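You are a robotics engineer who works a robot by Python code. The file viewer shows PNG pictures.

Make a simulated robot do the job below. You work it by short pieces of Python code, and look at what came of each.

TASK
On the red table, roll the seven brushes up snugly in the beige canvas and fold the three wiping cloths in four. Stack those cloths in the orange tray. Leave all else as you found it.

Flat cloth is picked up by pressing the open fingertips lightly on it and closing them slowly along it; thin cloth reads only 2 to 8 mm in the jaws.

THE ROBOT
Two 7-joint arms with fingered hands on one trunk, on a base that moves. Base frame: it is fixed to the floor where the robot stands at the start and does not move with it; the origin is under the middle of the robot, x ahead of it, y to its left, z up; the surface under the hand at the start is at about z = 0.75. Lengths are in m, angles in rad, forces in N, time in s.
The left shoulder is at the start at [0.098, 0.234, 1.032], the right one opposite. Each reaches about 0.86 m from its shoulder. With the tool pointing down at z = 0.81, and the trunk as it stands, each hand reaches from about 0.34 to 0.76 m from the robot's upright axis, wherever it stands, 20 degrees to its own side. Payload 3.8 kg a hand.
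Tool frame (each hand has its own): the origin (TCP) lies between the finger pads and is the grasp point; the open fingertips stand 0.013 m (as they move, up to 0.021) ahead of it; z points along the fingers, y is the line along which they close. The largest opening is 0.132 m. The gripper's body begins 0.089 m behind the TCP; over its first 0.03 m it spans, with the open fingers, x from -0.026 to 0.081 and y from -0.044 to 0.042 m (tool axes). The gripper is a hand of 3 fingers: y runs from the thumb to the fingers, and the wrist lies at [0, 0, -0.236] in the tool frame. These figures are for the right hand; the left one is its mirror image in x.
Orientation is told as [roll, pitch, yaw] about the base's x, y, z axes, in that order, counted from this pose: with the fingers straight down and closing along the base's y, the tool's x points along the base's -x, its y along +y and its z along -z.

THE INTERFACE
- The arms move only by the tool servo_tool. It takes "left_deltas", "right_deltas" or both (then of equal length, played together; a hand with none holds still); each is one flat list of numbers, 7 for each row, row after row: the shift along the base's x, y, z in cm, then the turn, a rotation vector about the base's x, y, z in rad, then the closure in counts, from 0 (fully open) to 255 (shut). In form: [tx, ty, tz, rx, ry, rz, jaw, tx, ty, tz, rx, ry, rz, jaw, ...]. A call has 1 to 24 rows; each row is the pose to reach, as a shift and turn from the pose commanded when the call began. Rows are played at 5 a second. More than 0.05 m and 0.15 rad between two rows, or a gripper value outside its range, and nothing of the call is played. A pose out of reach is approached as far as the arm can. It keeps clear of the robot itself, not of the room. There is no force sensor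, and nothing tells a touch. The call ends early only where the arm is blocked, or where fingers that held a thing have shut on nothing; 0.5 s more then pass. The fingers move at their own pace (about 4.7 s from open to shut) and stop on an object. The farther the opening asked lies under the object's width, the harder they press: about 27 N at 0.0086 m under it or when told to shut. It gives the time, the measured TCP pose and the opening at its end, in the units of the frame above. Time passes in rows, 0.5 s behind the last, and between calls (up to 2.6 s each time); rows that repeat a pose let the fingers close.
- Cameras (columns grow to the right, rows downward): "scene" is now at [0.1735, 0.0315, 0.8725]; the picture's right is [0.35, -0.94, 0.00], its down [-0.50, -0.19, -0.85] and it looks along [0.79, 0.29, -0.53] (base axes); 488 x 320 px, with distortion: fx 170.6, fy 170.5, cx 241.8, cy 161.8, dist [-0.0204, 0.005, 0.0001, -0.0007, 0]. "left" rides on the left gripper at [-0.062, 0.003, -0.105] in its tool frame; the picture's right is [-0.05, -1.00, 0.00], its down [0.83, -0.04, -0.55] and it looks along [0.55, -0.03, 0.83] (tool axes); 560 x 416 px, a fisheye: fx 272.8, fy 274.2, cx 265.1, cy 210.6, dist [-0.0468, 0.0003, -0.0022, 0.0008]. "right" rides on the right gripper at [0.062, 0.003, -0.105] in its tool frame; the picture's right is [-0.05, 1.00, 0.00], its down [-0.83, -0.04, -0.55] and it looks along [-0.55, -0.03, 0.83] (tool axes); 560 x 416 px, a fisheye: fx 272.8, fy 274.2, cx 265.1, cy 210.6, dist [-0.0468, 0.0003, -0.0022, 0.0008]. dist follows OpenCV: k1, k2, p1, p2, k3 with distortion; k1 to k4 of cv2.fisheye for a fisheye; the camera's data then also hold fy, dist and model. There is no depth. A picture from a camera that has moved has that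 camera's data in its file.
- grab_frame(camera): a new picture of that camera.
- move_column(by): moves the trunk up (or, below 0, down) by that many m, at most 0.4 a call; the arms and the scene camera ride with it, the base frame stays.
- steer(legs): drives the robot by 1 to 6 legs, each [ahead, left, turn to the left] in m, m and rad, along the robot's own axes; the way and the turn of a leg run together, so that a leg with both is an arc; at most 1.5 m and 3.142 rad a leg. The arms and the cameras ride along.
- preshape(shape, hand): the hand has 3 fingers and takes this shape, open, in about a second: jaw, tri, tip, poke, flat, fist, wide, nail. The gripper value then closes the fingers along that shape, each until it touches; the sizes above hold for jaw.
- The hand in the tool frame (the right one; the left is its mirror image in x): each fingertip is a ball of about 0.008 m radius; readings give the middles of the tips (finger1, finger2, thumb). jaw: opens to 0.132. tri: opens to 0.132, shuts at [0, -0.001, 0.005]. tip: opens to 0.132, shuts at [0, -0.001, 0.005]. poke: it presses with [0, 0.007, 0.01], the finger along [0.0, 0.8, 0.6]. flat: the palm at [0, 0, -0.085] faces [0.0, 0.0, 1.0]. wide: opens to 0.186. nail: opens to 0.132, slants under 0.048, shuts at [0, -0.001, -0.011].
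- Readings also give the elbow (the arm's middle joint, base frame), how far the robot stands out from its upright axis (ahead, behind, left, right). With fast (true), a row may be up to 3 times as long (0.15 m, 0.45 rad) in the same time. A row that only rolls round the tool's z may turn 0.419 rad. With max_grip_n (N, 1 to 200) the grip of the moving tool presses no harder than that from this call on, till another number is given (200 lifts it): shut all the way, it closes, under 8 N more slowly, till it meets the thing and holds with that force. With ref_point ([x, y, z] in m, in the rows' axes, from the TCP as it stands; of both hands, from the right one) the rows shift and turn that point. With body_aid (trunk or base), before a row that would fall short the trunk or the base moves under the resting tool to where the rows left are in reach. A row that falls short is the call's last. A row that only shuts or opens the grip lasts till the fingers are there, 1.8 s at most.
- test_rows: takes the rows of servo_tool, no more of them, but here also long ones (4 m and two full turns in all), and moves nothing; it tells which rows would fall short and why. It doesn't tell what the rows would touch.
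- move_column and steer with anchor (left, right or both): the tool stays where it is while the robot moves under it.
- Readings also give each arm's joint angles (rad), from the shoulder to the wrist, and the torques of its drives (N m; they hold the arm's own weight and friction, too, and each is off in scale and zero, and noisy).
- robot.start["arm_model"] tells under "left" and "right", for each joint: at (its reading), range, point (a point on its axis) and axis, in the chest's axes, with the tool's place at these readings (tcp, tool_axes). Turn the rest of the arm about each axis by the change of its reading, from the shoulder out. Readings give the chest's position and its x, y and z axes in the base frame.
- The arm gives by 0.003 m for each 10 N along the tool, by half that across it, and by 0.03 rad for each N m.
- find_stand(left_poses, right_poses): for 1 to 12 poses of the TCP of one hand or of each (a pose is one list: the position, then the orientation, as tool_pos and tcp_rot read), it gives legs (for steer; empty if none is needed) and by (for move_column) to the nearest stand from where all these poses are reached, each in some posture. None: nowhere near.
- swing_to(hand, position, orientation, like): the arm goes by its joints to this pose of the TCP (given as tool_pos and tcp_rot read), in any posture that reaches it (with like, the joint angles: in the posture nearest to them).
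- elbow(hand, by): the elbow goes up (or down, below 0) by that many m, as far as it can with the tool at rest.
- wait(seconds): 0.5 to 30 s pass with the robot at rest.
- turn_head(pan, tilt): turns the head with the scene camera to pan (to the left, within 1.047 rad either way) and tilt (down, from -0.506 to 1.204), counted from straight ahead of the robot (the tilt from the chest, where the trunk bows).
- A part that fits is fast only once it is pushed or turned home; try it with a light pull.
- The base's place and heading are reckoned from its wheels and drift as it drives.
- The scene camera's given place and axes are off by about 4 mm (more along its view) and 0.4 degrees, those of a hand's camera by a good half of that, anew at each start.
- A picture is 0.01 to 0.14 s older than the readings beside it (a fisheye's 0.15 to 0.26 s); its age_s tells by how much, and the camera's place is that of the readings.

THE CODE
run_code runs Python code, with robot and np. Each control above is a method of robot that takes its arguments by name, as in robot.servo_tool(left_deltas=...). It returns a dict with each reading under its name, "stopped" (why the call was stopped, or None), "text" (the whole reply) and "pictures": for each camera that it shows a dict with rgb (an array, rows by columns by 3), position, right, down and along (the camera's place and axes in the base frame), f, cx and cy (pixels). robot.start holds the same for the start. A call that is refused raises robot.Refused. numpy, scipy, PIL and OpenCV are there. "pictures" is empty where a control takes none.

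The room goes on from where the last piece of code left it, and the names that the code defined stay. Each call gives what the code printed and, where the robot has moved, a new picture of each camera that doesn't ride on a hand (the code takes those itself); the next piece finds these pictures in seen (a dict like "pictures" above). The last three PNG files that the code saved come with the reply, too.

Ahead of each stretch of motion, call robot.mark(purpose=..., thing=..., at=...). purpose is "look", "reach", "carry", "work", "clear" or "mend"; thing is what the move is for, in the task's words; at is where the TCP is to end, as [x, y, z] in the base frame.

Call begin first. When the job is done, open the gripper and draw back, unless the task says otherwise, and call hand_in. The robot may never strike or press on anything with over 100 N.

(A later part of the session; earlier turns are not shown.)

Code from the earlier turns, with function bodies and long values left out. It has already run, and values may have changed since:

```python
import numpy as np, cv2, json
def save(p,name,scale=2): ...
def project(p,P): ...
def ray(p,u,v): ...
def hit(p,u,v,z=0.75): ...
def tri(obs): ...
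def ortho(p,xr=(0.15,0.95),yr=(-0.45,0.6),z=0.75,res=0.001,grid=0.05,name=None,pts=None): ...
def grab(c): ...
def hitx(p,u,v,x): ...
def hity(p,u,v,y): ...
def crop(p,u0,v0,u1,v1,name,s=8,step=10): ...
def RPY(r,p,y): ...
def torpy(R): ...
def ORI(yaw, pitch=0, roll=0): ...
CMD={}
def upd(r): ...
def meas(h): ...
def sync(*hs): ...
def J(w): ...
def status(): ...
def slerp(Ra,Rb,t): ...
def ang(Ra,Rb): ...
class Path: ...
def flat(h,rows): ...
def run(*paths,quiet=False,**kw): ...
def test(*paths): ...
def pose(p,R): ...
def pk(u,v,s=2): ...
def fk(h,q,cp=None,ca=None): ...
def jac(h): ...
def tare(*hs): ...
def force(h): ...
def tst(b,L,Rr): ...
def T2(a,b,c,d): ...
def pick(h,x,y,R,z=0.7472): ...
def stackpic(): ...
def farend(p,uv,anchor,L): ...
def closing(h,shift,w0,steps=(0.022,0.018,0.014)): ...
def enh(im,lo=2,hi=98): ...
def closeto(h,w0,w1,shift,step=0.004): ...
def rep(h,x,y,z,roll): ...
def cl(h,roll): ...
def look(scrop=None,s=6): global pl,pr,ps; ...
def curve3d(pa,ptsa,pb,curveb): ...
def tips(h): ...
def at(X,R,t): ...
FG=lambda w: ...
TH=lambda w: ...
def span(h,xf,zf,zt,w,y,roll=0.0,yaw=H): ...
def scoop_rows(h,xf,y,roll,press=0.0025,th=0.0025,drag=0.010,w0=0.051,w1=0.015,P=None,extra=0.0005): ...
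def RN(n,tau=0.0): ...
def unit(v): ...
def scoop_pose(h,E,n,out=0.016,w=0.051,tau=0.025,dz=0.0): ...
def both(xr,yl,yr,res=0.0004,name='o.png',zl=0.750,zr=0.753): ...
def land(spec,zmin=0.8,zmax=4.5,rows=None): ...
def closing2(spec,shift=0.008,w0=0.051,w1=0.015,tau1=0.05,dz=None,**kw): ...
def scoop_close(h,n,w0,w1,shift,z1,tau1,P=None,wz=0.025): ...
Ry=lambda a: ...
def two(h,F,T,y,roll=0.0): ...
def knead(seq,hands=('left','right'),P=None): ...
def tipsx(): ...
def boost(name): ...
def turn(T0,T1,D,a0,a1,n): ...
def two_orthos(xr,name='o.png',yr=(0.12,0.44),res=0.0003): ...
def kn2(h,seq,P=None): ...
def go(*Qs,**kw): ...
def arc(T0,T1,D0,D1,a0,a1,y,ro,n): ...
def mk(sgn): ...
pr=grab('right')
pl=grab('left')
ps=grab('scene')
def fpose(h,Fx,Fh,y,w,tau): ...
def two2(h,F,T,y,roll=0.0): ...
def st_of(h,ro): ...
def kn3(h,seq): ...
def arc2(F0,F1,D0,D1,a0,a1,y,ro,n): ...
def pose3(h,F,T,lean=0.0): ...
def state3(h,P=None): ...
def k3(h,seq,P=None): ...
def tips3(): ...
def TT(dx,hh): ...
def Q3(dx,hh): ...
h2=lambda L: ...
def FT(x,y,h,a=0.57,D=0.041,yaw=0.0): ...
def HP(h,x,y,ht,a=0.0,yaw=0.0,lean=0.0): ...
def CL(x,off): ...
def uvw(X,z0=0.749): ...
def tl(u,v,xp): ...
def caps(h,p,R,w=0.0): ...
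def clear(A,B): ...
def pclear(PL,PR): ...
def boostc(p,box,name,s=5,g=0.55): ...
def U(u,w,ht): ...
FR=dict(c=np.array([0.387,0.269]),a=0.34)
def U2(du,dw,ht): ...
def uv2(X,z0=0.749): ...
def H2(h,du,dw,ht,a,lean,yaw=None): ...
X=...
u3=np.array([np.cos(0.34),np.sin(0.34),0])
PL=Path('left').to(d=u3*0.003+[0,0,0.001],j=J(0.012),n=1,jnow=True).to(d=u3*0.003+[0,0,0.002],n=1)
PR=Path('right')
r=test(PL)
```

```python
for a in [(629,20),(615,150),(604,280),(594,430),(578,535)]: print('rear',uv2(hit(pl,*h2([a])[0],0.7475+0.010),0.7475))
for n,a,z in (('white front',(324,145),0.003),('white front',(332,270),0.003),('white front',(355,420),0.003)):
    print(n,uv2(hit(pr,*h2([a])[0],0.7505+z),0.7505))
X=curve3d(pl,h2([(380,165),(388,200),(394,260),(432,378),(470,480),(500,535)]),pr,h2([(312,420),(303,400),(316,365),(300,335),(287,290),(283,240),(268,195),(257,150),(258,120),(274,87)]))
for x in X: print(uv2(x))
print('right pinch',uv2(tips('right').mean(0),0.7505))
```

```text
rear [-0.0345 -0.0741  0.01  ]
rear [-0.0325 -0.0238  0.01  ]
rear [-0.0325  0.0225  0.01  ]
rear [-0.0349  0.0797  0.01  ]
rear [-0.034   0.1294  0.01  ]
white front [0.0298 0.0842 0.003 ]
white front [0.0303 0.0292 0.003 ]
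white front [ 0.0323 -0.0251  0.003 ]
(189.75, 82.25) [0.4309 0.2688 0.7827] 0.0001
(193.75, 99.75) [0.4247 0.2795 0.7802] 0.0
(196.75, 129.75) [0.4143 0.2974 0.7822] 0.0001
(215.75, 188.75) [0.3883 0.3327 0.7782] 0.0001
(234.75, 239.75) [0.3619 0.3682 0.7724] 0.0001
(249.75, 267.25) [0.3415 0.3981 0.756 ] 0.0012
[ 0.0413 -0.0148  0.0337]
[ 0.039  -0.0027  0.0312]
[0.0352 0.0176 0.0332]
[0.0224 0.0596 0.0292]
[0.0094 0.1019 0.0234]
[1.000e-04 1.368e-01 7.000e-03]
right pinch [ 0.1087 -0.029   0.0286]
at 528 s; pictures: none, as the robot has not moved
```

```python
robot.mark(purpose='work',thing='far flap of the beige canvas',at=[0.385,0.245,0.845])
PL=Path('left').to(*H2('left',-0.03,0.135,0.10,-0.05,-0.3),J(0.02),n=5)
PR=Path('right')
for du,dw,ht,a,rl,n in ((0.088,-0.026,0.070,0.42,0.45,3),(0.056,-0.025,0.093,0.40,0.33,3),(0.022,-0.024,0.099,0.36,0.22,3),(-0.005,-0.023,0.094,0.3,0.15,3)):
    PR.to(*H2('right',du,dw,ht,a,rl,0.25 if du>0.08 else 0.34),n=n)
print(pclear(PL,PR)); r=test(PL,PR)
w=[q[0]-q[1][:,2]*0.236 for q in PR.rows]; print(np.round(w,3)[[1,2,3,5,8]])
if 'every row' in r['text'] and pclear(PL,PR)[0]>0.004:
    run(PL,PR,quiet=True); tips3(); look((120,140,290,245),s=7)
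```

```text
(0.0668, 11, 11)
every row is in reach
left fingertips at the last pose, as now bent (base frame): [[0.335, 0.383, 0.851], [0.328, 0.404, 0.844], [0.297, 0.381, 0.844]]
right fingertips at the last pose, as now bent (base frame): [[0.393, 0.258, 0.844], [0.401, 0.236, 0.84], [0.389, 0.244, 0.846]]
[[0.578 0.177 1.006]
 [0.572 0.182 1.022]
 [0.562 0.191 1.035]
 [0.541 0.208 1.059]
 [0.494 0.222 1.075]]
STOPPED stopped in row 6 (right hand): the arm was blocked; the commanded pose is now the measured one
time: 529.7
left_tool_pos: [0.316, 0.38, 0.8495]
left_tcp_rot: [0.152, -0.286, -1.251]
left_width: 0.0214
left_shape: jaw
left_fingertips: [[-0.0122, 0.0183, 0.0049], [0.0121, 0.0181, 0.0051], [0.0, -0.0197, 0.0046]]
left_joint angles: [2.269, 1.55, -1.649, 2.456, -1.595, 1.073, -1.382]
left_joint torques: [8.65, 0.25, 5.46, -1.34, -0.31, -0.2, -0.01]
left_elbow: [0.1679, 0.7081, 1.1378]
right_tool_pos: [0.4653, 0.2643, 0.8258]
right_tcp_rot: [-0.37, 0.375, -1.47]
right_width: 0.0041
right_shape: jaw
right_fingertips: [[0.0126, 0.0046, 0.0025], [-0.0114, 0.0064, 0.0034], [0.0007, -0.0044, 0.0004]]
right_joint angles: [2.03, 0.44, -1.225, 0.757, -1.143, 1.667, -2.529]
right_joint torques: [17.35, 4.18, 4.42, -0.87, 0.32, -0.04, -0.25]
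right_elbow: [0.3221, 0.0101, 1.0278]
left joints allow a turn about the tool's z of: [1.571, -4.363]
right joints allow a turn about the tool's z of: [5.76, -0.349]
trunk travel left (down, up): [-0.335, 0.146]
robot x, y, heading: [-0.0994, 0.2151, 0.003]
stands out: [0.72, 0.28, 0.56, 0.3]
chest position: [-0.0483, 0.2151, 1.0354]
chest axes: [[0.8649, 0.0023, -0.502], [-0.0026, 1.0, 0.0001], [0.502, 0.0012, 0.8649]]
head pan, tilt: [-0.002, 0.25]
stopped in row 6 (right hand): the arm was blocked; the commanded pose is now the measured one
Traceback (most recent call last):
  File "code260", line 9, in <module>
    run(PL,PR,quiet=True); tips3(); look((120,140,290,245),s=7)
    ~~~^^^^^^^^^^^^^^^^^^
  File "code6", line 58, in run
    raise RuntimeError('stopped')
RuntimeError: stopped
at 530 s; pictures: scene
```

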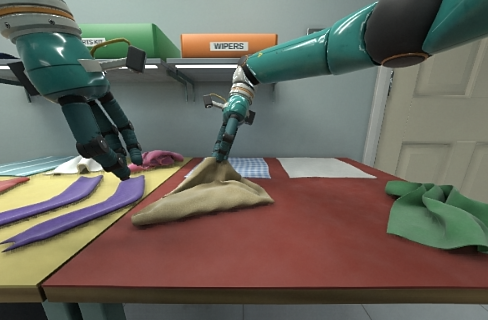

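```python
tips3(); look(); crop(ps,130,20,300,130,'a.png',s=7)
def shelf_clear(p,R):
    out=[]
    for s,r in ((0.236,0.042),(0.19,0.040),(0.14,0.045)):
        w=p-R[:,2]*s
        d1=np.linalg.norm([max(0.583-w[0],0),max(0.08-w[1],0),max(1.047-w[2],w[2]-1.068,0)])
        d2=np.linalg.norm([max(0.605-w[0],0),max(0.115-w[1],0),max(1.06-w[2],w[2]-1.135,0)])
        out.append(min(d1,d2)-r)
    return round(float(min(out)),4)
def sclear(*Ps): return min(shelf_clear(q[0],q[1]) for P in Ps for q in P.rows)
p,R=meas('right'); print('wrist',p-R[:,2]*0.236,shelf_clear(p,R)); print(uv2(tips('right').mean(0),0.7505), CMD['right'][2])
```

```text
left F [0.334  0.3853 0.0999] dh 0.0071 T [0.2988 0.3721 0.0948] w 0.0214 errz 0.0
right F [0.4691 0.267  0.0711] dh 0.0102 T [0.4611 0.2641 0.0767] w 0.0041 errz 0.0
wrist [0.55831758 0.1927059  1.0305389 ] -0.0123
[ 0.0739 -0.0293  0.073 ] 255.0
at 530 s; pictures: r.png, l.png, a.png
```

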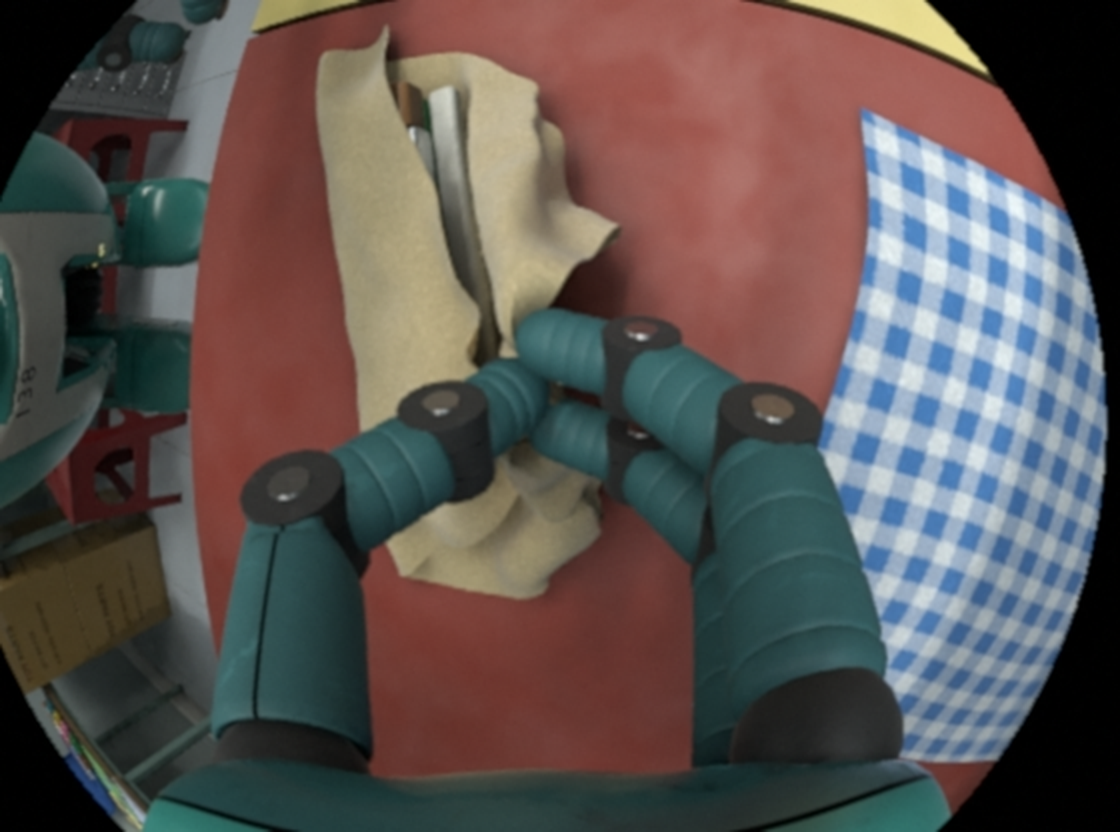

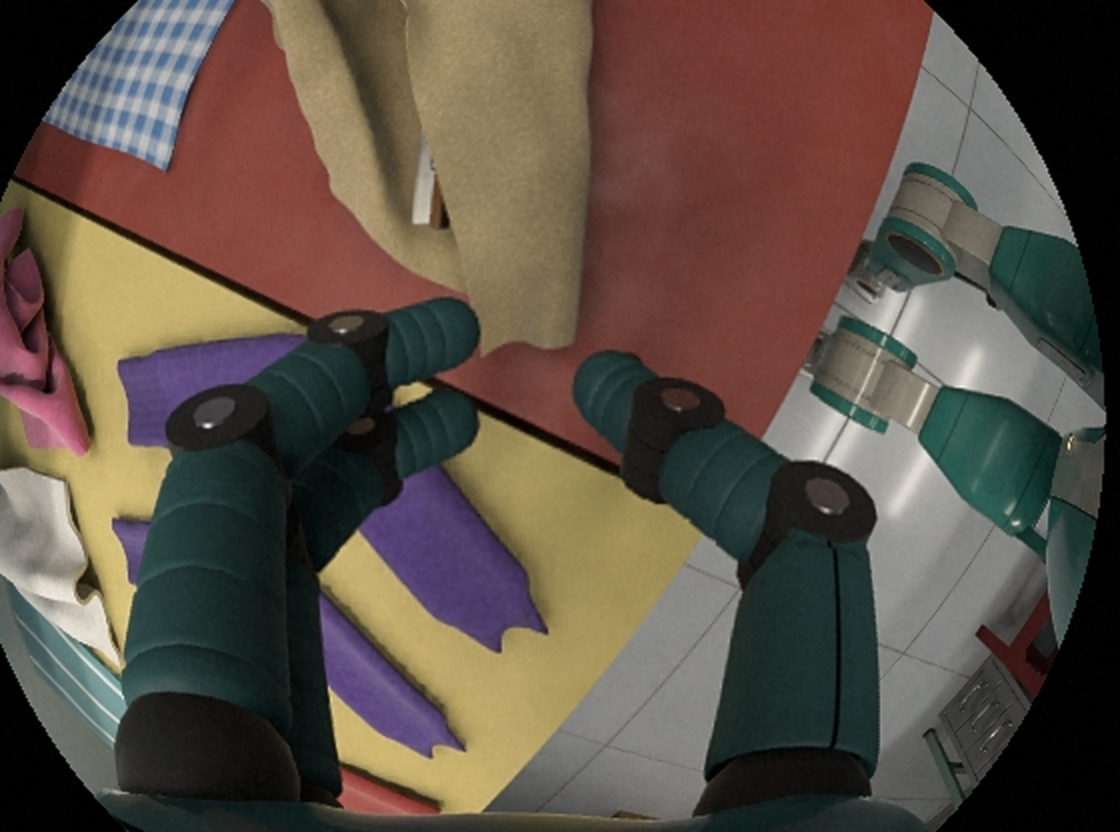

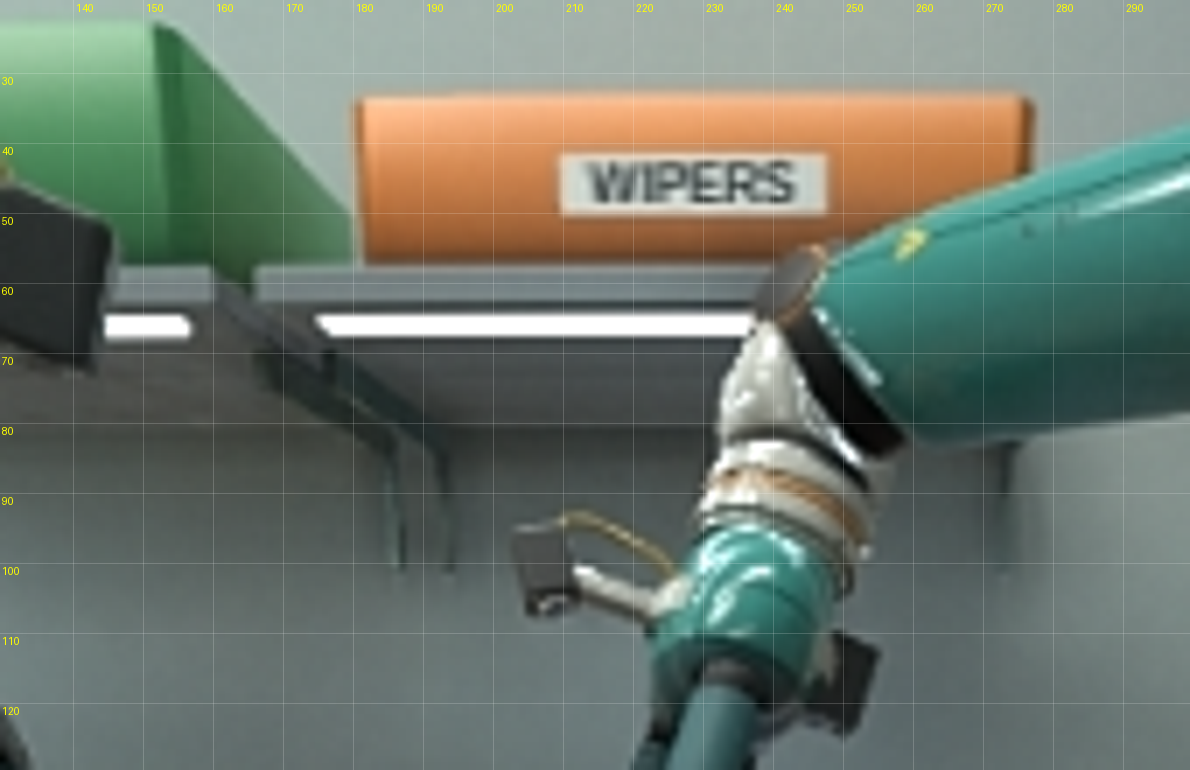

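```python
PR=Path('right')
for du,dw,ht,a,rl,n in ((0.066,-0.027,0.080,0.27,0.36,2),(0.050,-0.025,0.093,0.22,0.30,2),(0.022,-0.024,0.099,0.22,0.2,3),(-0.005,-0.023,0.094,0.2,0.15,3)):
    PR.to(*H2('right',du,dw,ht,a,rl,0.30),n=n)
print([shelf_clear(q[0],q[1]) for q in PR.rows]); print(pclear(Path('left'),PR)); r=test(PR)
if 'every row' in r['text']:
    run(PR,quiet=True); tips3(); look((120,140,290,245),s=7)
```

```text
[0.0009, 0.0189, 0.0337, 0.0486, 0.0596, 0.0707, 0.0819, 0.0929, 0.1039, 0.115]
(0.0533, 11, 11)
every row is in reach
right fingertips at the last pose, as now bent (base frame): [[0.392, 0.257, 0.846], [0.399, 0.234, 0.843], [0.387, 0.243, 0.848]]
left F [0.3349 0.3843 0.0989] dh 0.0071 T [0.2997 0.3712 0.0939] w 0.0214 errz -0.9
right F [0.3964 0.2468 0.0943] dh 0.0047 T [0.3874 0.2438 0.0979] w 0.004 errz -0.9
at 533 s; pictures: scene, r.png, l.png, a.png
```

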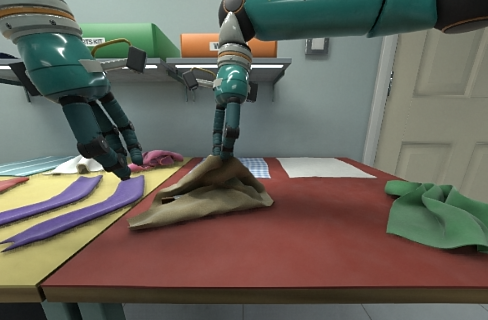

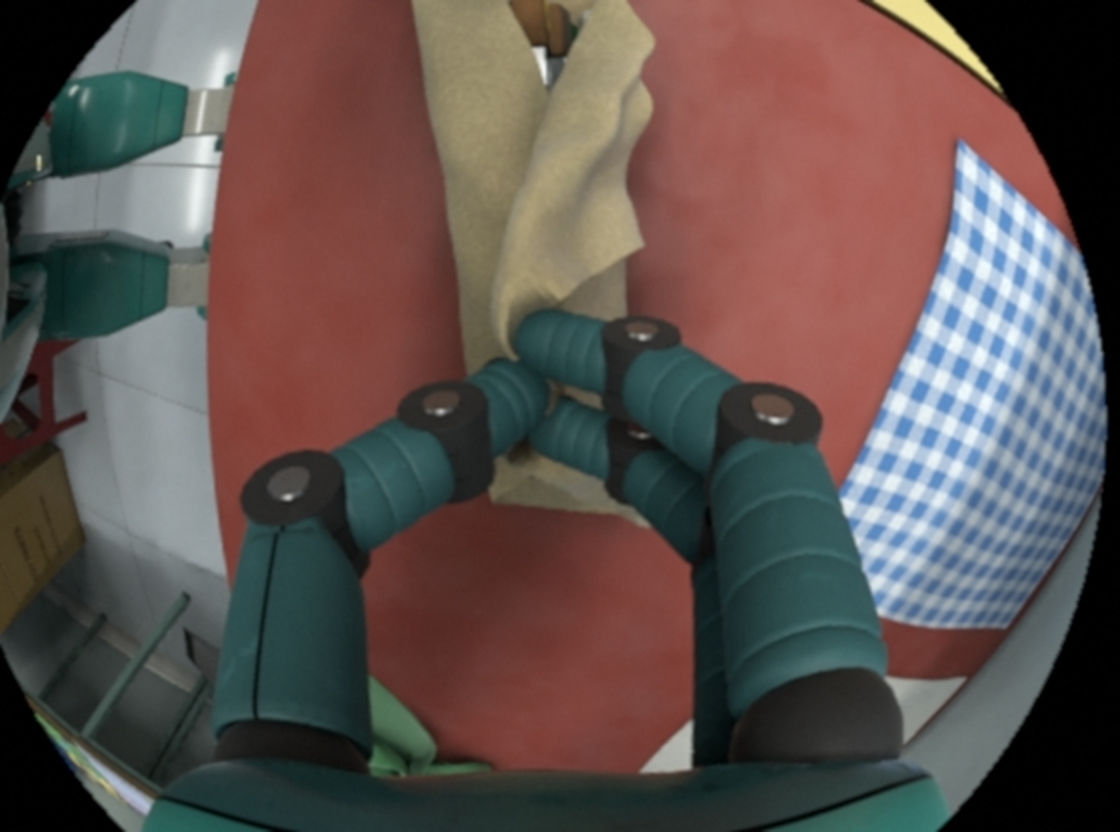

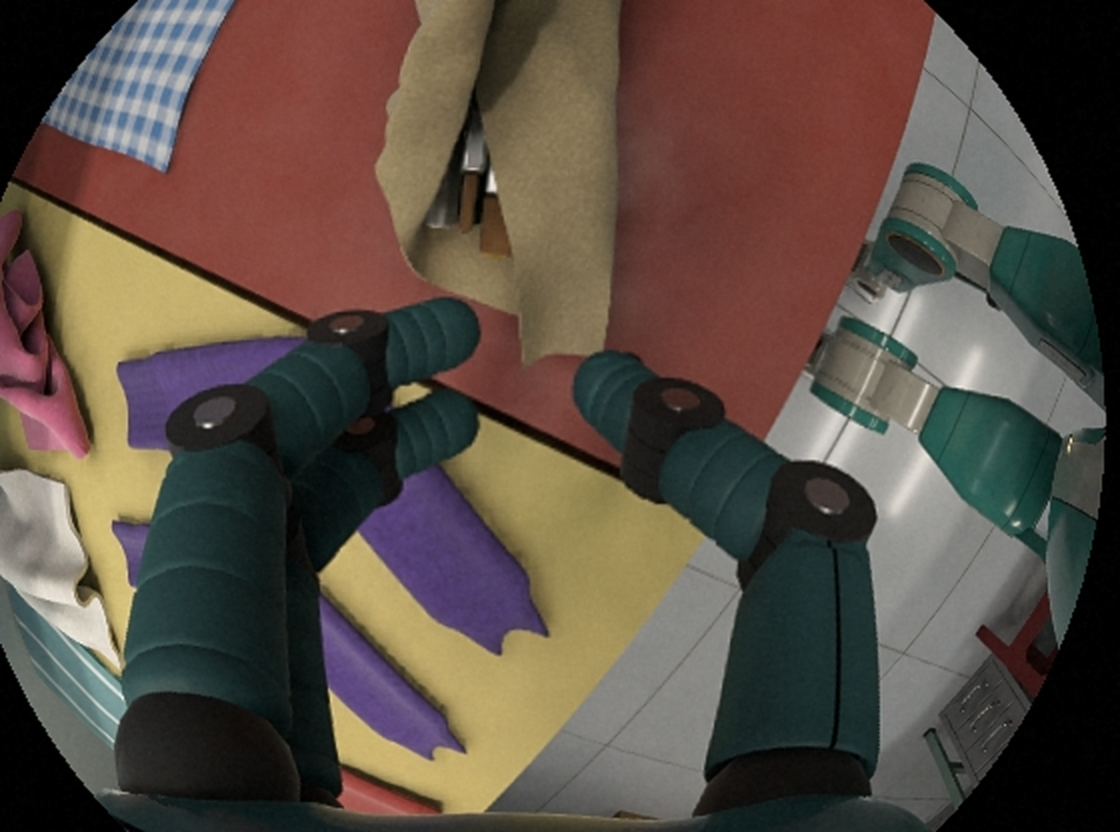

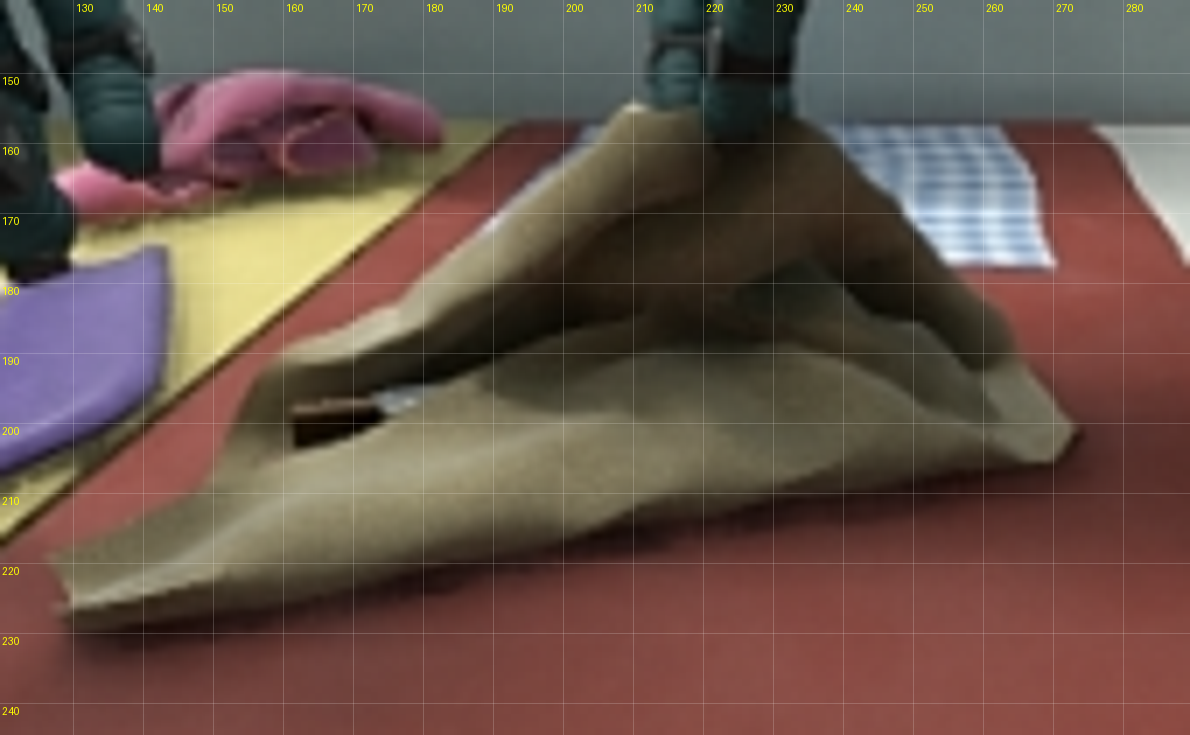

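```python
for a in [(620,20),(616,180),(606,330)]: print('rear L',uv2(hit(pl,*h2([a])[0],0.7475+0.008),0.7475))
for a in [(415,20),(440,160),(458,280),(464,370),(492,495)]: print('rear R',uv2(hit(pr,*h2([a])[0],0.7505+0.008),0.7505))
for a in [(626,270),(627,310)]: print('front R',uv2(hit(pr,*h2([a])[0],0.7505+0.012),0.7505))
for n,a,z in (('white',(440,226),0.012),('blue',(466,230),0.028),('black',(495,255),0.02),('inner edge',(485,130),0.03),('inner edge',(512,250),0.022),('corner',(525,366),0.01)):
    print(n,uv2(hit(pl,*h2([a])[0],0.7475+z),0.7475))
print('blue',uv2(tri([(pl,*h2([(466,230)])[0]),(ps,161.5,199.5)])[0]))
boostc(pl,(180,0,330,200),'b.png',s=5)
```

```text
rear L [-0.044  -0.0075  0.008 ]
rear L [-0.0458  0.0646  0.008 ]
rear L [-0.0467  0.1234  0.008 ]
rear R [-0.0475  0.0956  0.008 ]
rear R [-0.0436  0.034   0.008 ]
rear R [-0.0426 -0.0139  0.008 ]
rear R [-0.0455 -0.051   0.008 ]
rear R [-0.0419 -0.1108  0.008 ]
front R [ 0.0216 -0.0144  0.012 ]
front R [ 0.0211 -0.0295  0.012 ]
white [0.0204 0.0872 0.012 ]
blue [0.0058 0.0892 0.028 ]
black [-0.0038  0.0978  0.02  ]
inner edge [0.0013 0.0521 0.03  ]
inner edge [-0.0103  0.0956  0.022 ]
corner [-0.0165  0.1403  0.01  ]
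blue [0.0065 0.0904 0.0227]
at 533 s; pictures: b.png
```

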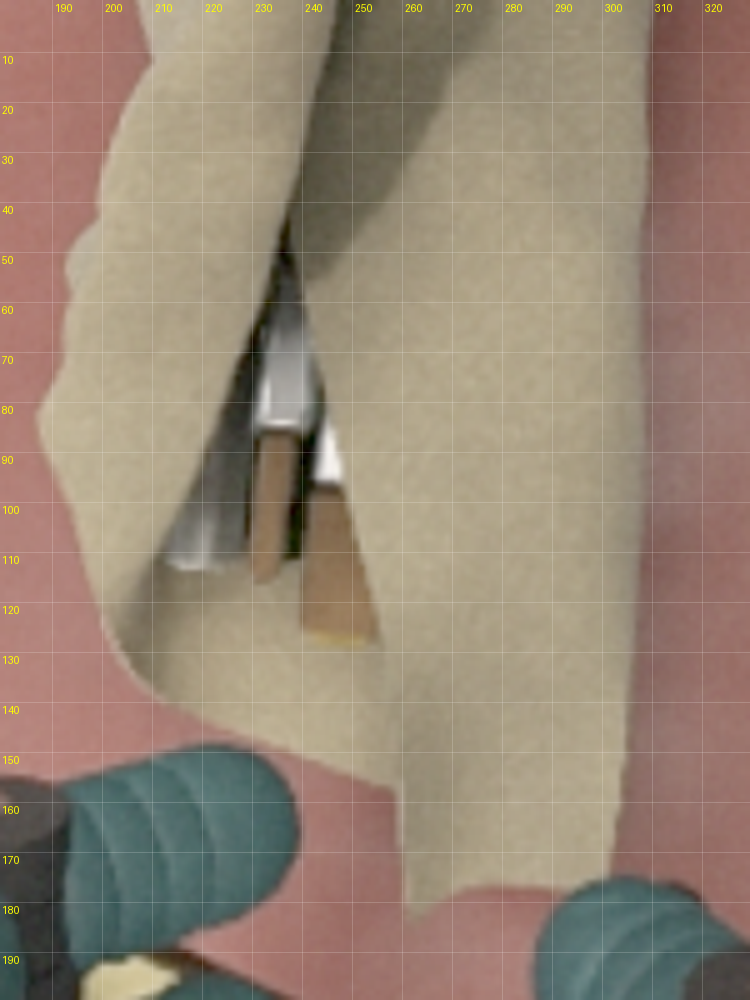

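```python
robot.mark(purpose='mend',thing='brushes in the beige canvas',at=[0.376,0.27,0.81])
PR=Path('right')
for du,dw,ht,a,rl,n in ((0.025,-0.024,0.097,0.2,0.22,2),(0.058,-0.025,0.086,0.2,0.33,2),(0.085,-0.026,0.063,0.22,0.45,3),(0.100,-0.027,0.040,0.36,0.53,3)):
    PR.to(*H2('right',du,dw,ht,a,rl,0.28),n=n)
PR.hold(2)
PL=Path('left').hold(5)
p1,R1,j1=pose3('left',U2(0.034,0.005,0.062),U2(-0.062,0.005,0.056),-0.25)
PL.to(p1,R1,j1,n=7,via=[np.array([*U2(-0.02,0.03,0)[:2],0.85])])
print(sclear(PR),pclear(PL,PR)); r=test(PL,PR)
p2,R2,j2=pose3('left',U2(0.036,0.005,0.012),U2(-0.062,0.005,0.011),-0.2)
print(clear(caps('left',p2,R2,0.081),caps('right',PR.p,PR.R)))
if 'every row' in r['text'] and pclear(PL,PR)[0]>0.004 and sclear(PR)>0.004:
    run(PL,PR,quiet=True); tips3(); look((120,140,290,245),s=7)
```

```text
0.0066 (0.0285, 3, 7)
every row is in reach
left fingertips at the last pose, as now bent (base frame): [[0.394, 0.263, 0.81], [0.387, 0.285, 0.804], [0.356, 0.262, 0.805]]
right fingertips at the last pose, as now bent (base frame): [[0.495, 0.286, 0.795], [0.497, 0.266, 0.783], [0.488, 0.273, 0.794]]
(0.0282, 4, 6)
left F [0.418  0.2836 0.062 ] dh 0.0063 T [0.3273 0.2517 0.056 ] w 0.0776 errz -0.1
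right F [0.4968 0.2762 0.0387] dh 0.013 T [0.4884 0.273  0.0437] w 0.004 errz -1.4
at 536 s; pictures: scene, r.png, l.png, a.png
```

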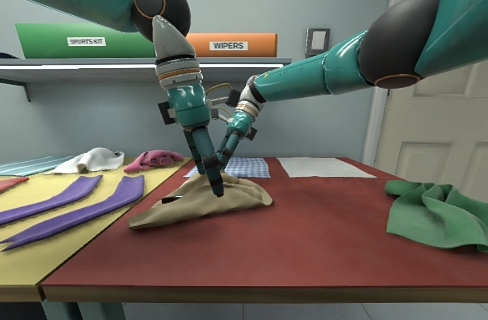

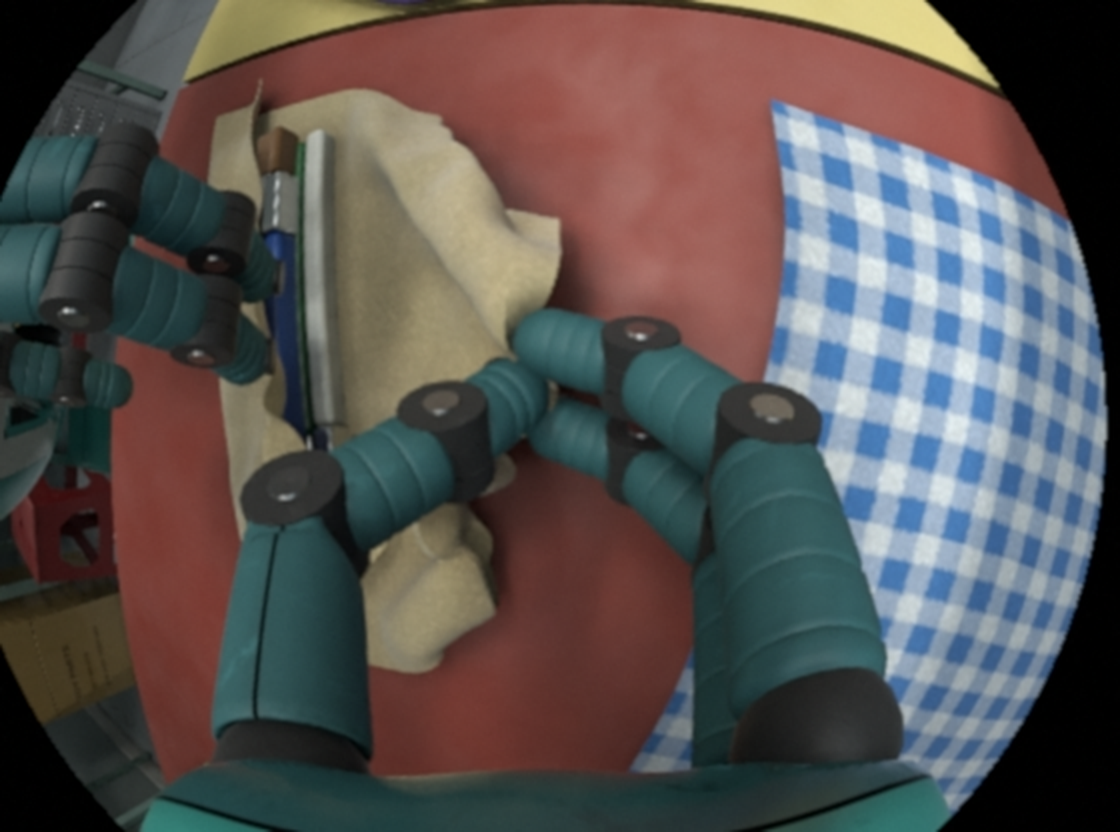

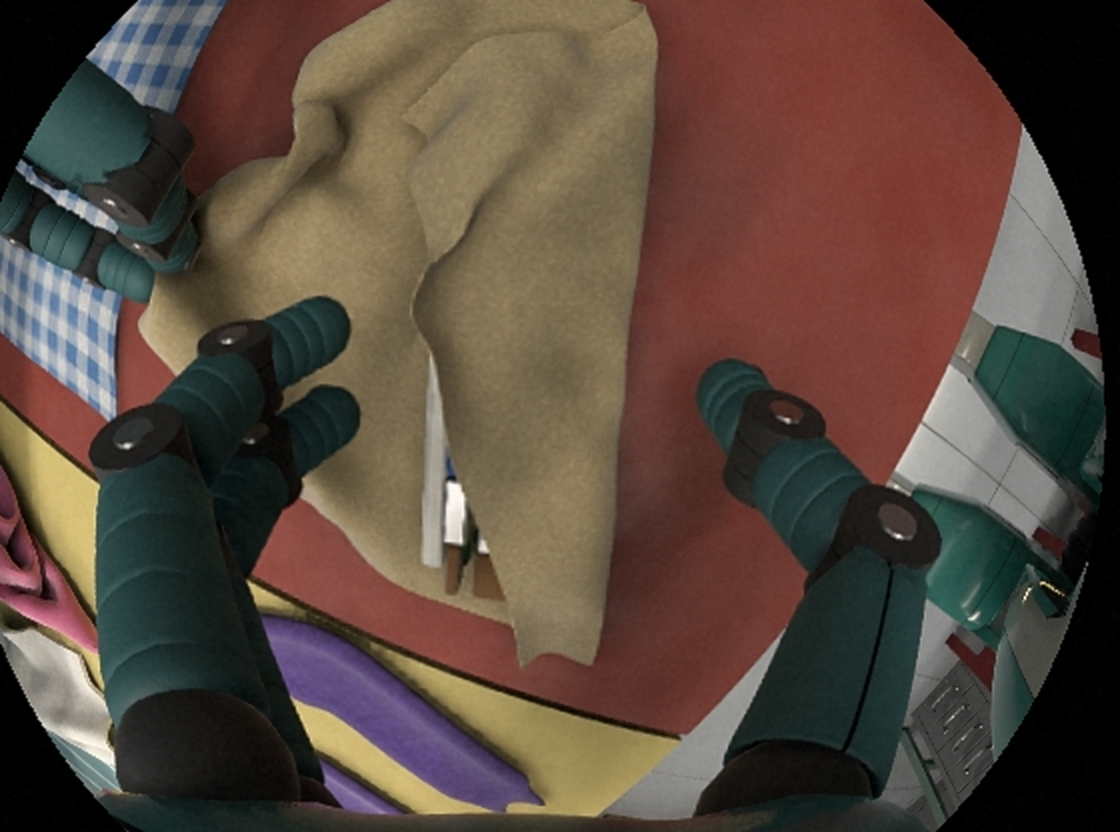

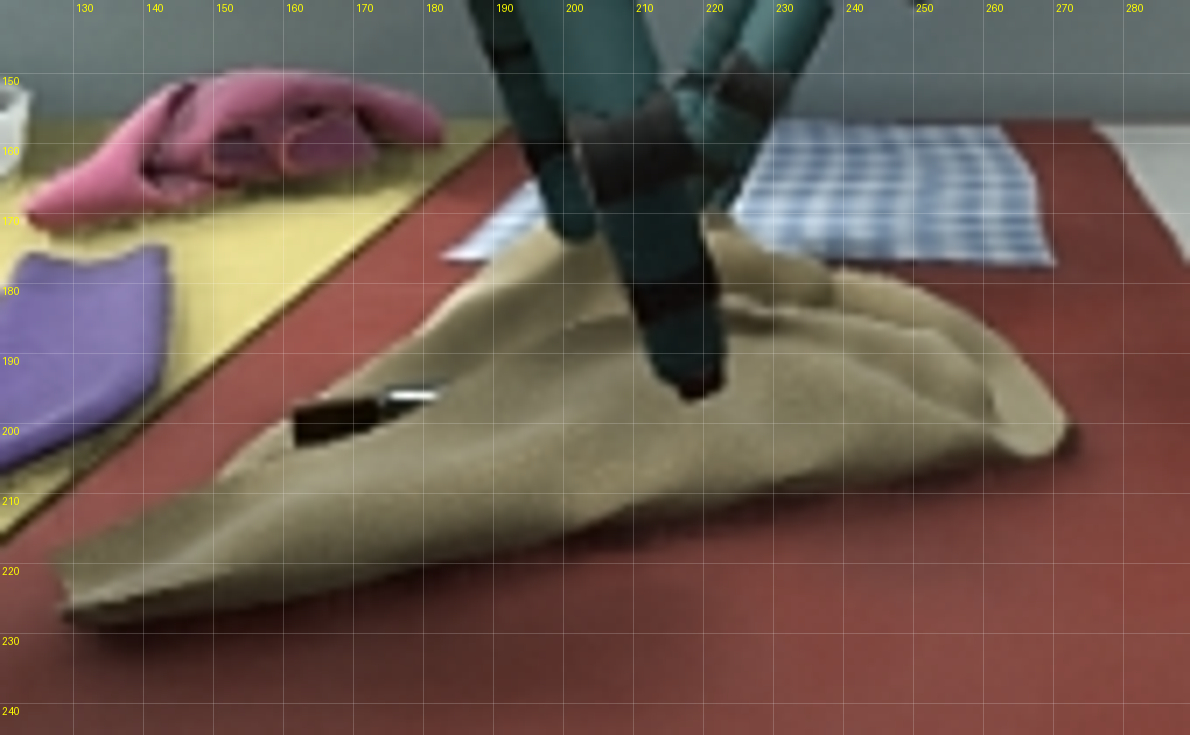

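```python
for a in [(657,50),(645,200),(628,330),(616,500),(597,650)]: print('rear L',uv2(hit(pl,*h2([a])[0],0.7475+0.008),0.7475))
for n,(a,b) in {'white':((432,565),(318,131)),'blue':((452,593),(282,135))}.items():
    X,e=tri([(pl,*h2([a])[0]),(pr,*h2([b])[0])]); print(n,uv2(X),np.round(e,4))
for a in [(335,150),(336,280),(343,420)]: print('white front R',uv2(hit(pr,*h2([a])[0],0.7505+0.002),0.7505))
for a in [(422,540),(426,400)]: print('white front L',uv2(hit(pl,*h2([a])[0],0.7475+0.013),0.7475))
X=curve3d(pl,h2([(428,265),(413,310),(432,350),(447,440),(475,520),(505,590)]),ps,[(232,184),(222,182),(212,183.5),(202,185),(192,190),(180,197),(172,201),(160,204),(150,208),(135,216)])
for x in X: print(uv2(x))
```

```text
rear L [-0.0446 -0.098   0.008 ]
rear L [-0.0427 -0.0448  0.008 ]
rear L [-0.0406 -0.0026  0.008 ]
rear L [-0.0432  0.0573  0.008 ]
rear L [-0.0452  0.1296  0.008 ]
white [0.0213 0.0851 0.0143] [0.0013 0.0013]
blue [0.0113 0.0855 0.026 ] [0.0032 0.0032]
white front R [0.0222 0.0783 0.002 ]
white front R [0.0197 0.0227 0.002 ]
white front R [ 0.0158 -0.0288  0.002 ]
white front L [0.0258 0.0778 0.013 ]
white front L [0.0232 0.0241 0.013 ]
(213.75, 132.25) [0.4102 0.2548 0.7856] 0.0001
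(206.25, 154.75) [0.4102 0.2679 0.7836] 0.0001
(215.75, 174.75) [0.4009 0.276  0.7856] 0.0001
(223.25, 219.75) [0.3882 0.2997 0.7831] 0.0001
(237.25, 259.75) [0.3709 0.3277 0.7715] 0.0
(252.25, 294.75) [0.3509 0.3517 0.7692] 0.0001
[ 0.0171 -0.0212  0.0366]
[ 0.0214 -0.0088  0.0346]
[0.0154 0.0019 0.0366]
[0.0114 0.0285 0.0341]
[0.0044 0.0607 0.0225]
[-0.0065  0.09    0.0202]
at 536 s; pictures: none, as the robot has not moved
```

```python
FR['a']=0.31
PL=k3('left',[(U2(0.037,0.004,0.030),U2(-0.061,0.004,0.027),-0.15,2),(U2(0.035,0.004,0.0115),U2(-0.061,0.004,0.0115),-0.08,3),(U2(0.010,0.004,0.0112),U2(-0.061,0.004,0.0115),-0.08,7)])
print(pclear(PL,Path('right'))); r=test(PL)
if 'every row' in r['text']:
    run(PL,max_grip_n=5,quiet=True); tips3(); look((120,160,290,245),s=7)
```

```text
(0.0227, 4, 6)
every row is in reach
left fingertips at the last pose, as now bent (base frame): [[0.411, 0.267, 0.76], [0.404, 0.29, 0.758], [0.316, 0.249, 0.758]]
left F [0.396  0.2745 0.011 ] dh 0.0008 T [0.3306 0.254  0.0102] w 0.0518 errz -0.5
right F [0.4966 0.2762 0.0392] dh 0.0131 T [0.4883 0.273  0.0441] w 0.004 errz -1.0
at 539 s; pictures: scene, r.png, l.png, a.png
```

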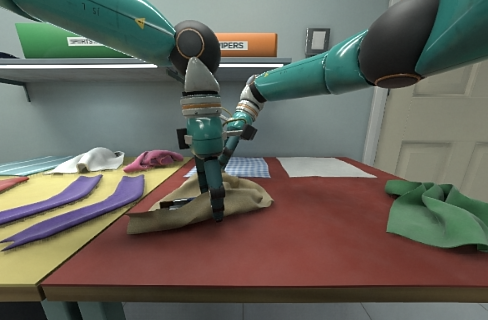

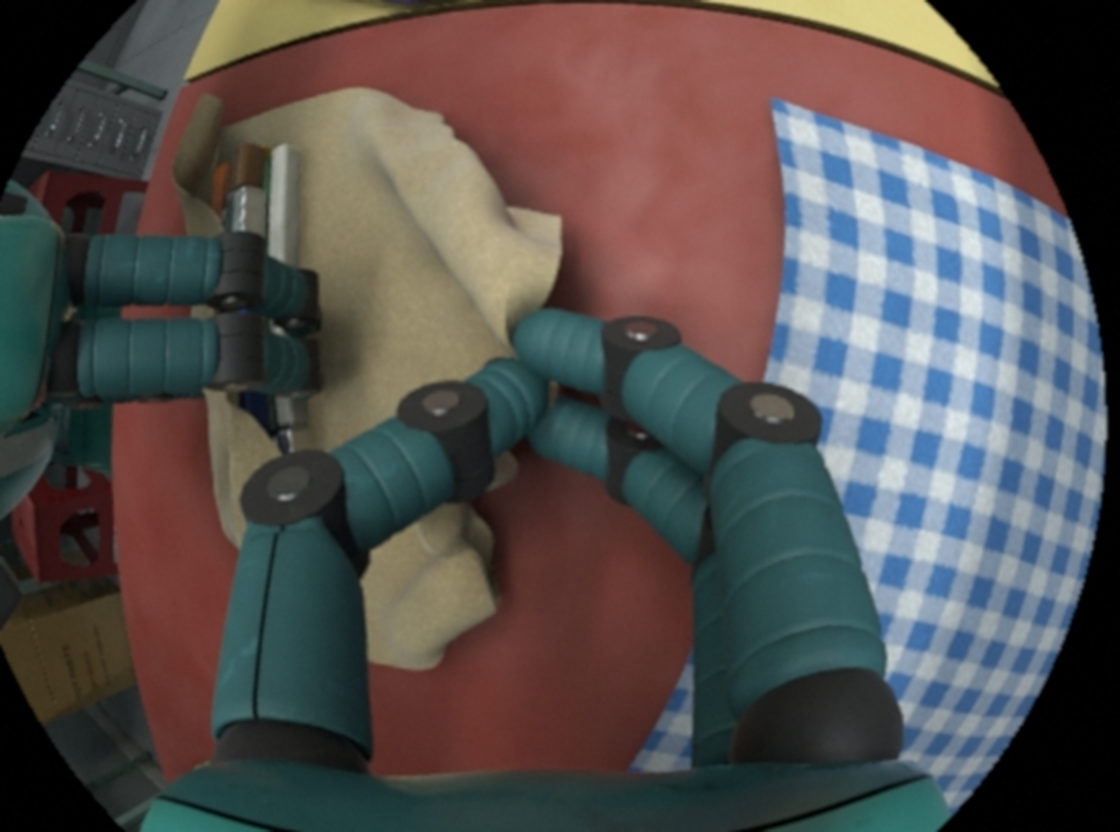

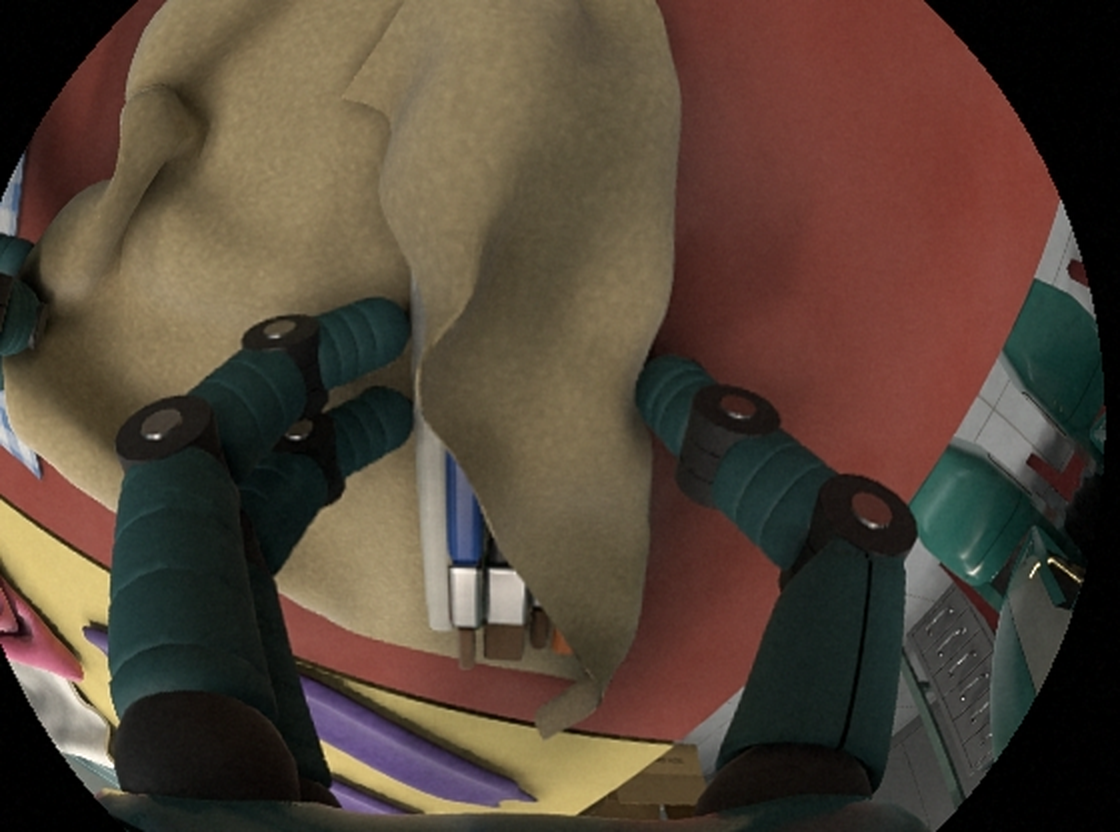

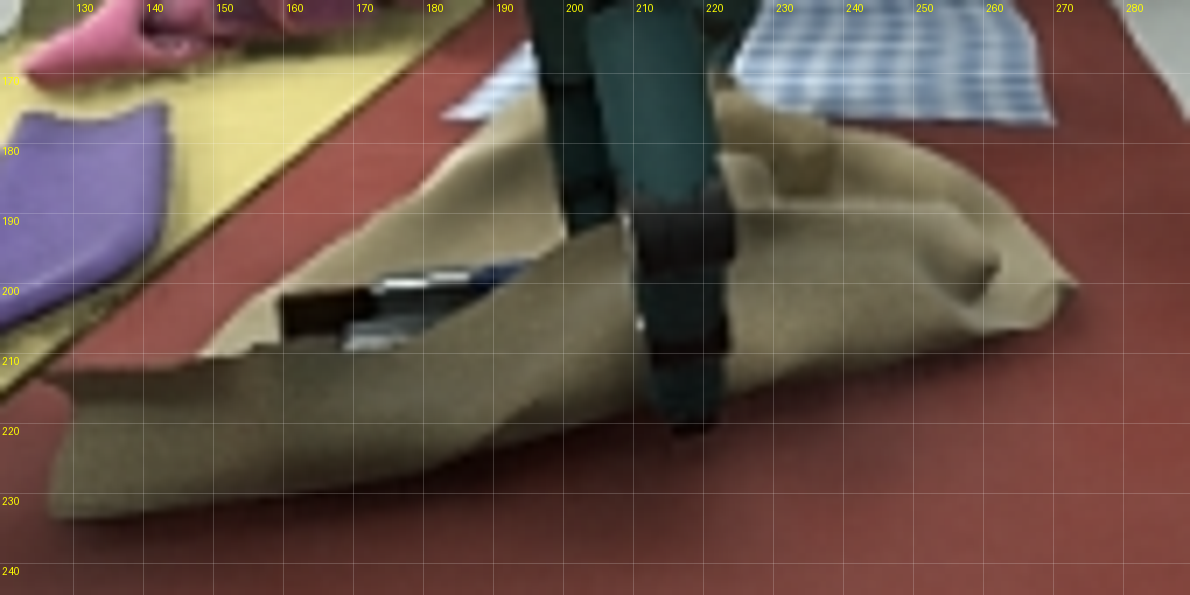

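```python
X=curve3d(pl,h2([(420,380),(450,455),(490,520),(530,595),(570,650),(598,685),(540,735)]),ps,[(208,191),(200,193.5),(190,201),(180,208),(160,209),(150,210.5),(140,212),(125,213)])
for x in X: print(uv2(x))
for a in [(660,10),(680,110),(673,280),(652,480),(640,610)]: print('rear L',uv2(hit(pl,*h2([a])[0],0.7475+0.010),0.7475))
for n,a,z in (('white',(440,628),0.014),('blue',(467,667),0.026),('black',(503,657),0.02),('purple',(540,645),0.013),('orange',(562,652),0.009)):
    print(n,uv2(hit(pl,*h2([a])[0],0.7475+z),0.7475))
print(uv2(tips('left')[:2].mean(0),0.7475),uv2(tips('left')[2],0.7475),uv2(tips('right').mean(0),0.7505))
```

```text
(209.75, 189.75) [0.3867 0.2732 0.7728] 0.0069
(224.75, 227.25) [0.3759 0.2764 0.7804] 0.0007
(244.75, 259.75) [0.3634 0.287  0.7822] 0.0
(264.75, 297.25) [0.3411 0.3231 0.7653] 0.0001
(284.75, 324.75) [0.3247 0.3329 0.7738] 0.0001
(298.75, 342.25) [0.3123 0.3407 0.7794] 0.0
(269.75, 367.25) [0.3125 0.3886 0.7734] 0.0001
[0.001  0.0041 0.0238]
[-0.0083  0.0104  0.0314]
[-0.017   0.0243  0.0332]
[-0.0272  0.0655  0.0163]
[-0.0398  0.0798  0.0248]
[-0.0493  0.0911  0.0304]
[-0.0345  0.1367  0.0244]
rear L [-0.0469 -0.0844  0.01  ]
rear L [-0.0523 -0.0614  0.01  ]
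rear L [-0.0544 -0.0233  0.01  ]
rear L [-0.0573  0.0292  0.01  ]
rear L [-0.063  0.08   0.01 ]
white [0.0005 0.0878 0.014 ]
blue [-0.0091  0.0919  0.026 ]
black [-0.02    0.0934  0.02  ]
purple [-0.0319  0.0951  0.013 ]
orange [-0.0401  0.104   0.009 ]
[0.0103 0.0025 0.011 ] [-0.0583  0.0029  0.0102] [ 0.1037 -0.0267  0.0408]
at 539 s; pictures: none, as the robot has not moved
```

```python
for a in [(222,128),(260,112),(300,101),(355,89),(400,108),(440,117)]: print('left side R',uv2(hit(pr,*h2([a])[0],0.7505+0.002),0.7505))
for a in [(578,680),(500,668),(420,645),(350,630),(290,595)]: print('left side L',uv2(hit(pl,*h2([a])[0],0.7475+0.002),0.7475))
for a in [(372,660),(410,668),(440,660),(470,630),(495,608)]: print('right side R',uv2(hit(pr,*h2([a])[0],0.7505+0.002),0.7505))
for a in [(272.5,199.5),(268,206),(258,207),(270,196),(262,186)]: print('right side S',uv2(hit(ps,*a,0.750)))
for a in [(127,233),(150,209),(160,199),(175,189)]: print('left side S',uv2(hit(ps,*a,0.750)))
```

```text
left side R [-0.0579  0.1285  0.002 ]
left side R [-0.0284  0.1229  0.002 ]
left side R [-0.0017  0.1154  0.002 ]
left side R [0.0291 0.1064 0.002 ]
left side R [0.0505 0.0865 0.002 ]
left side R [0.067  0.0754 0.002 ]
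left side L [-0.0492  0.1324  0.002 ]
left side L [-0.0185  0.1254  0.002 ]
left side L [0.0114 0.1142 0.002 ]
left side L [0.0382 0.11   0.002 ]
left side L [0.0591 0.0944 0.002 ]
right side R [ 0.0096 -0.1229  0.002 ]
right side R [ 0.0274 -0.1242  0.002 ]
right side R [ 0.0416 -0.1191  0.002 ]
right side R [ 0.0561 -0.1058  0.002 ]
right side R [ 0.0669 -0.097   0.002 ]
right side S [-0.0202 -0.1155  0.001 ]
right side S [-0.0415 -0.095   0.001 ]
right side S [-0.0391 -0.0756  0.001 ]
right side S [-0.0041 -0.1181  0.001 ]
right side S [ 0.0518 -0.1247  0.001 ]
left side S [-0.0513  0.1336  0.001 ]
left side S [0.0135 0.1147 0.001 ]
left side S [0.0515 0.1027 0.001 ]
left side S [0.0967 0.0762 0.001 ]
at 539 s; pictures: none, as the robot has not moved
```

```python
robot.mark(purpose='work',thing='brushes in the beige canvas',at=[0.363,0.258,0.763])
T0=np.array(U2(-0.0590,0.004,0.0125))
def Fat(a,D,h=0.0118): return (T0[0]+D*np.cos(a),T0[1]+D*np.sin(a),h)
PL=k3('left',[(Fat(0.31,0.064),tuple(T0),-0.05,2)]+[(Fat(0.31-0.22*i/6,0.064),tuple(T0),-0.05,1) for i in range(1,7)])
PR=Path('right').to(*H2('right',0.103,-0.024,0.037,0.36,0.53,0.2),n=2)
print(pclear(PL,PR),sclear(PR)); r=test(PL,PR)
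if 'every row' in r['text'] and sclear(PR)>0.003:
    run(PL,PR,max_grip_n=6,quiet=True); tips3(); look((120,160,290,245),s=7)
```

```text
(0.0416, 4, 7) 0.0194
every row is in reach
left fingertips at the last pose, as now bent (base frame): [[0.399, 0.248, 0.76], [0.397, 0.272, 0.757], [0.327, 0.253, 0.759]]
right fingertips at the last pose, as now bent (base frame): [[0.498, 0.286, 0.792], [0.499, 0.266, 0.78], [0.49, 0.274, 0.791]]
left F [0.3944 0.2589 0.0123] dh 0.0009 T [0.3297 0.2529 0.0122] w 0.0473 errz -0.1
right F [0.4988 0.2766 0.0341] dh 0.0135 T [0.4885 0.2739 0.0393] w 0.0 errz -1.2
at 542 s; pictures: scene, r.png, l.png, a.png
```

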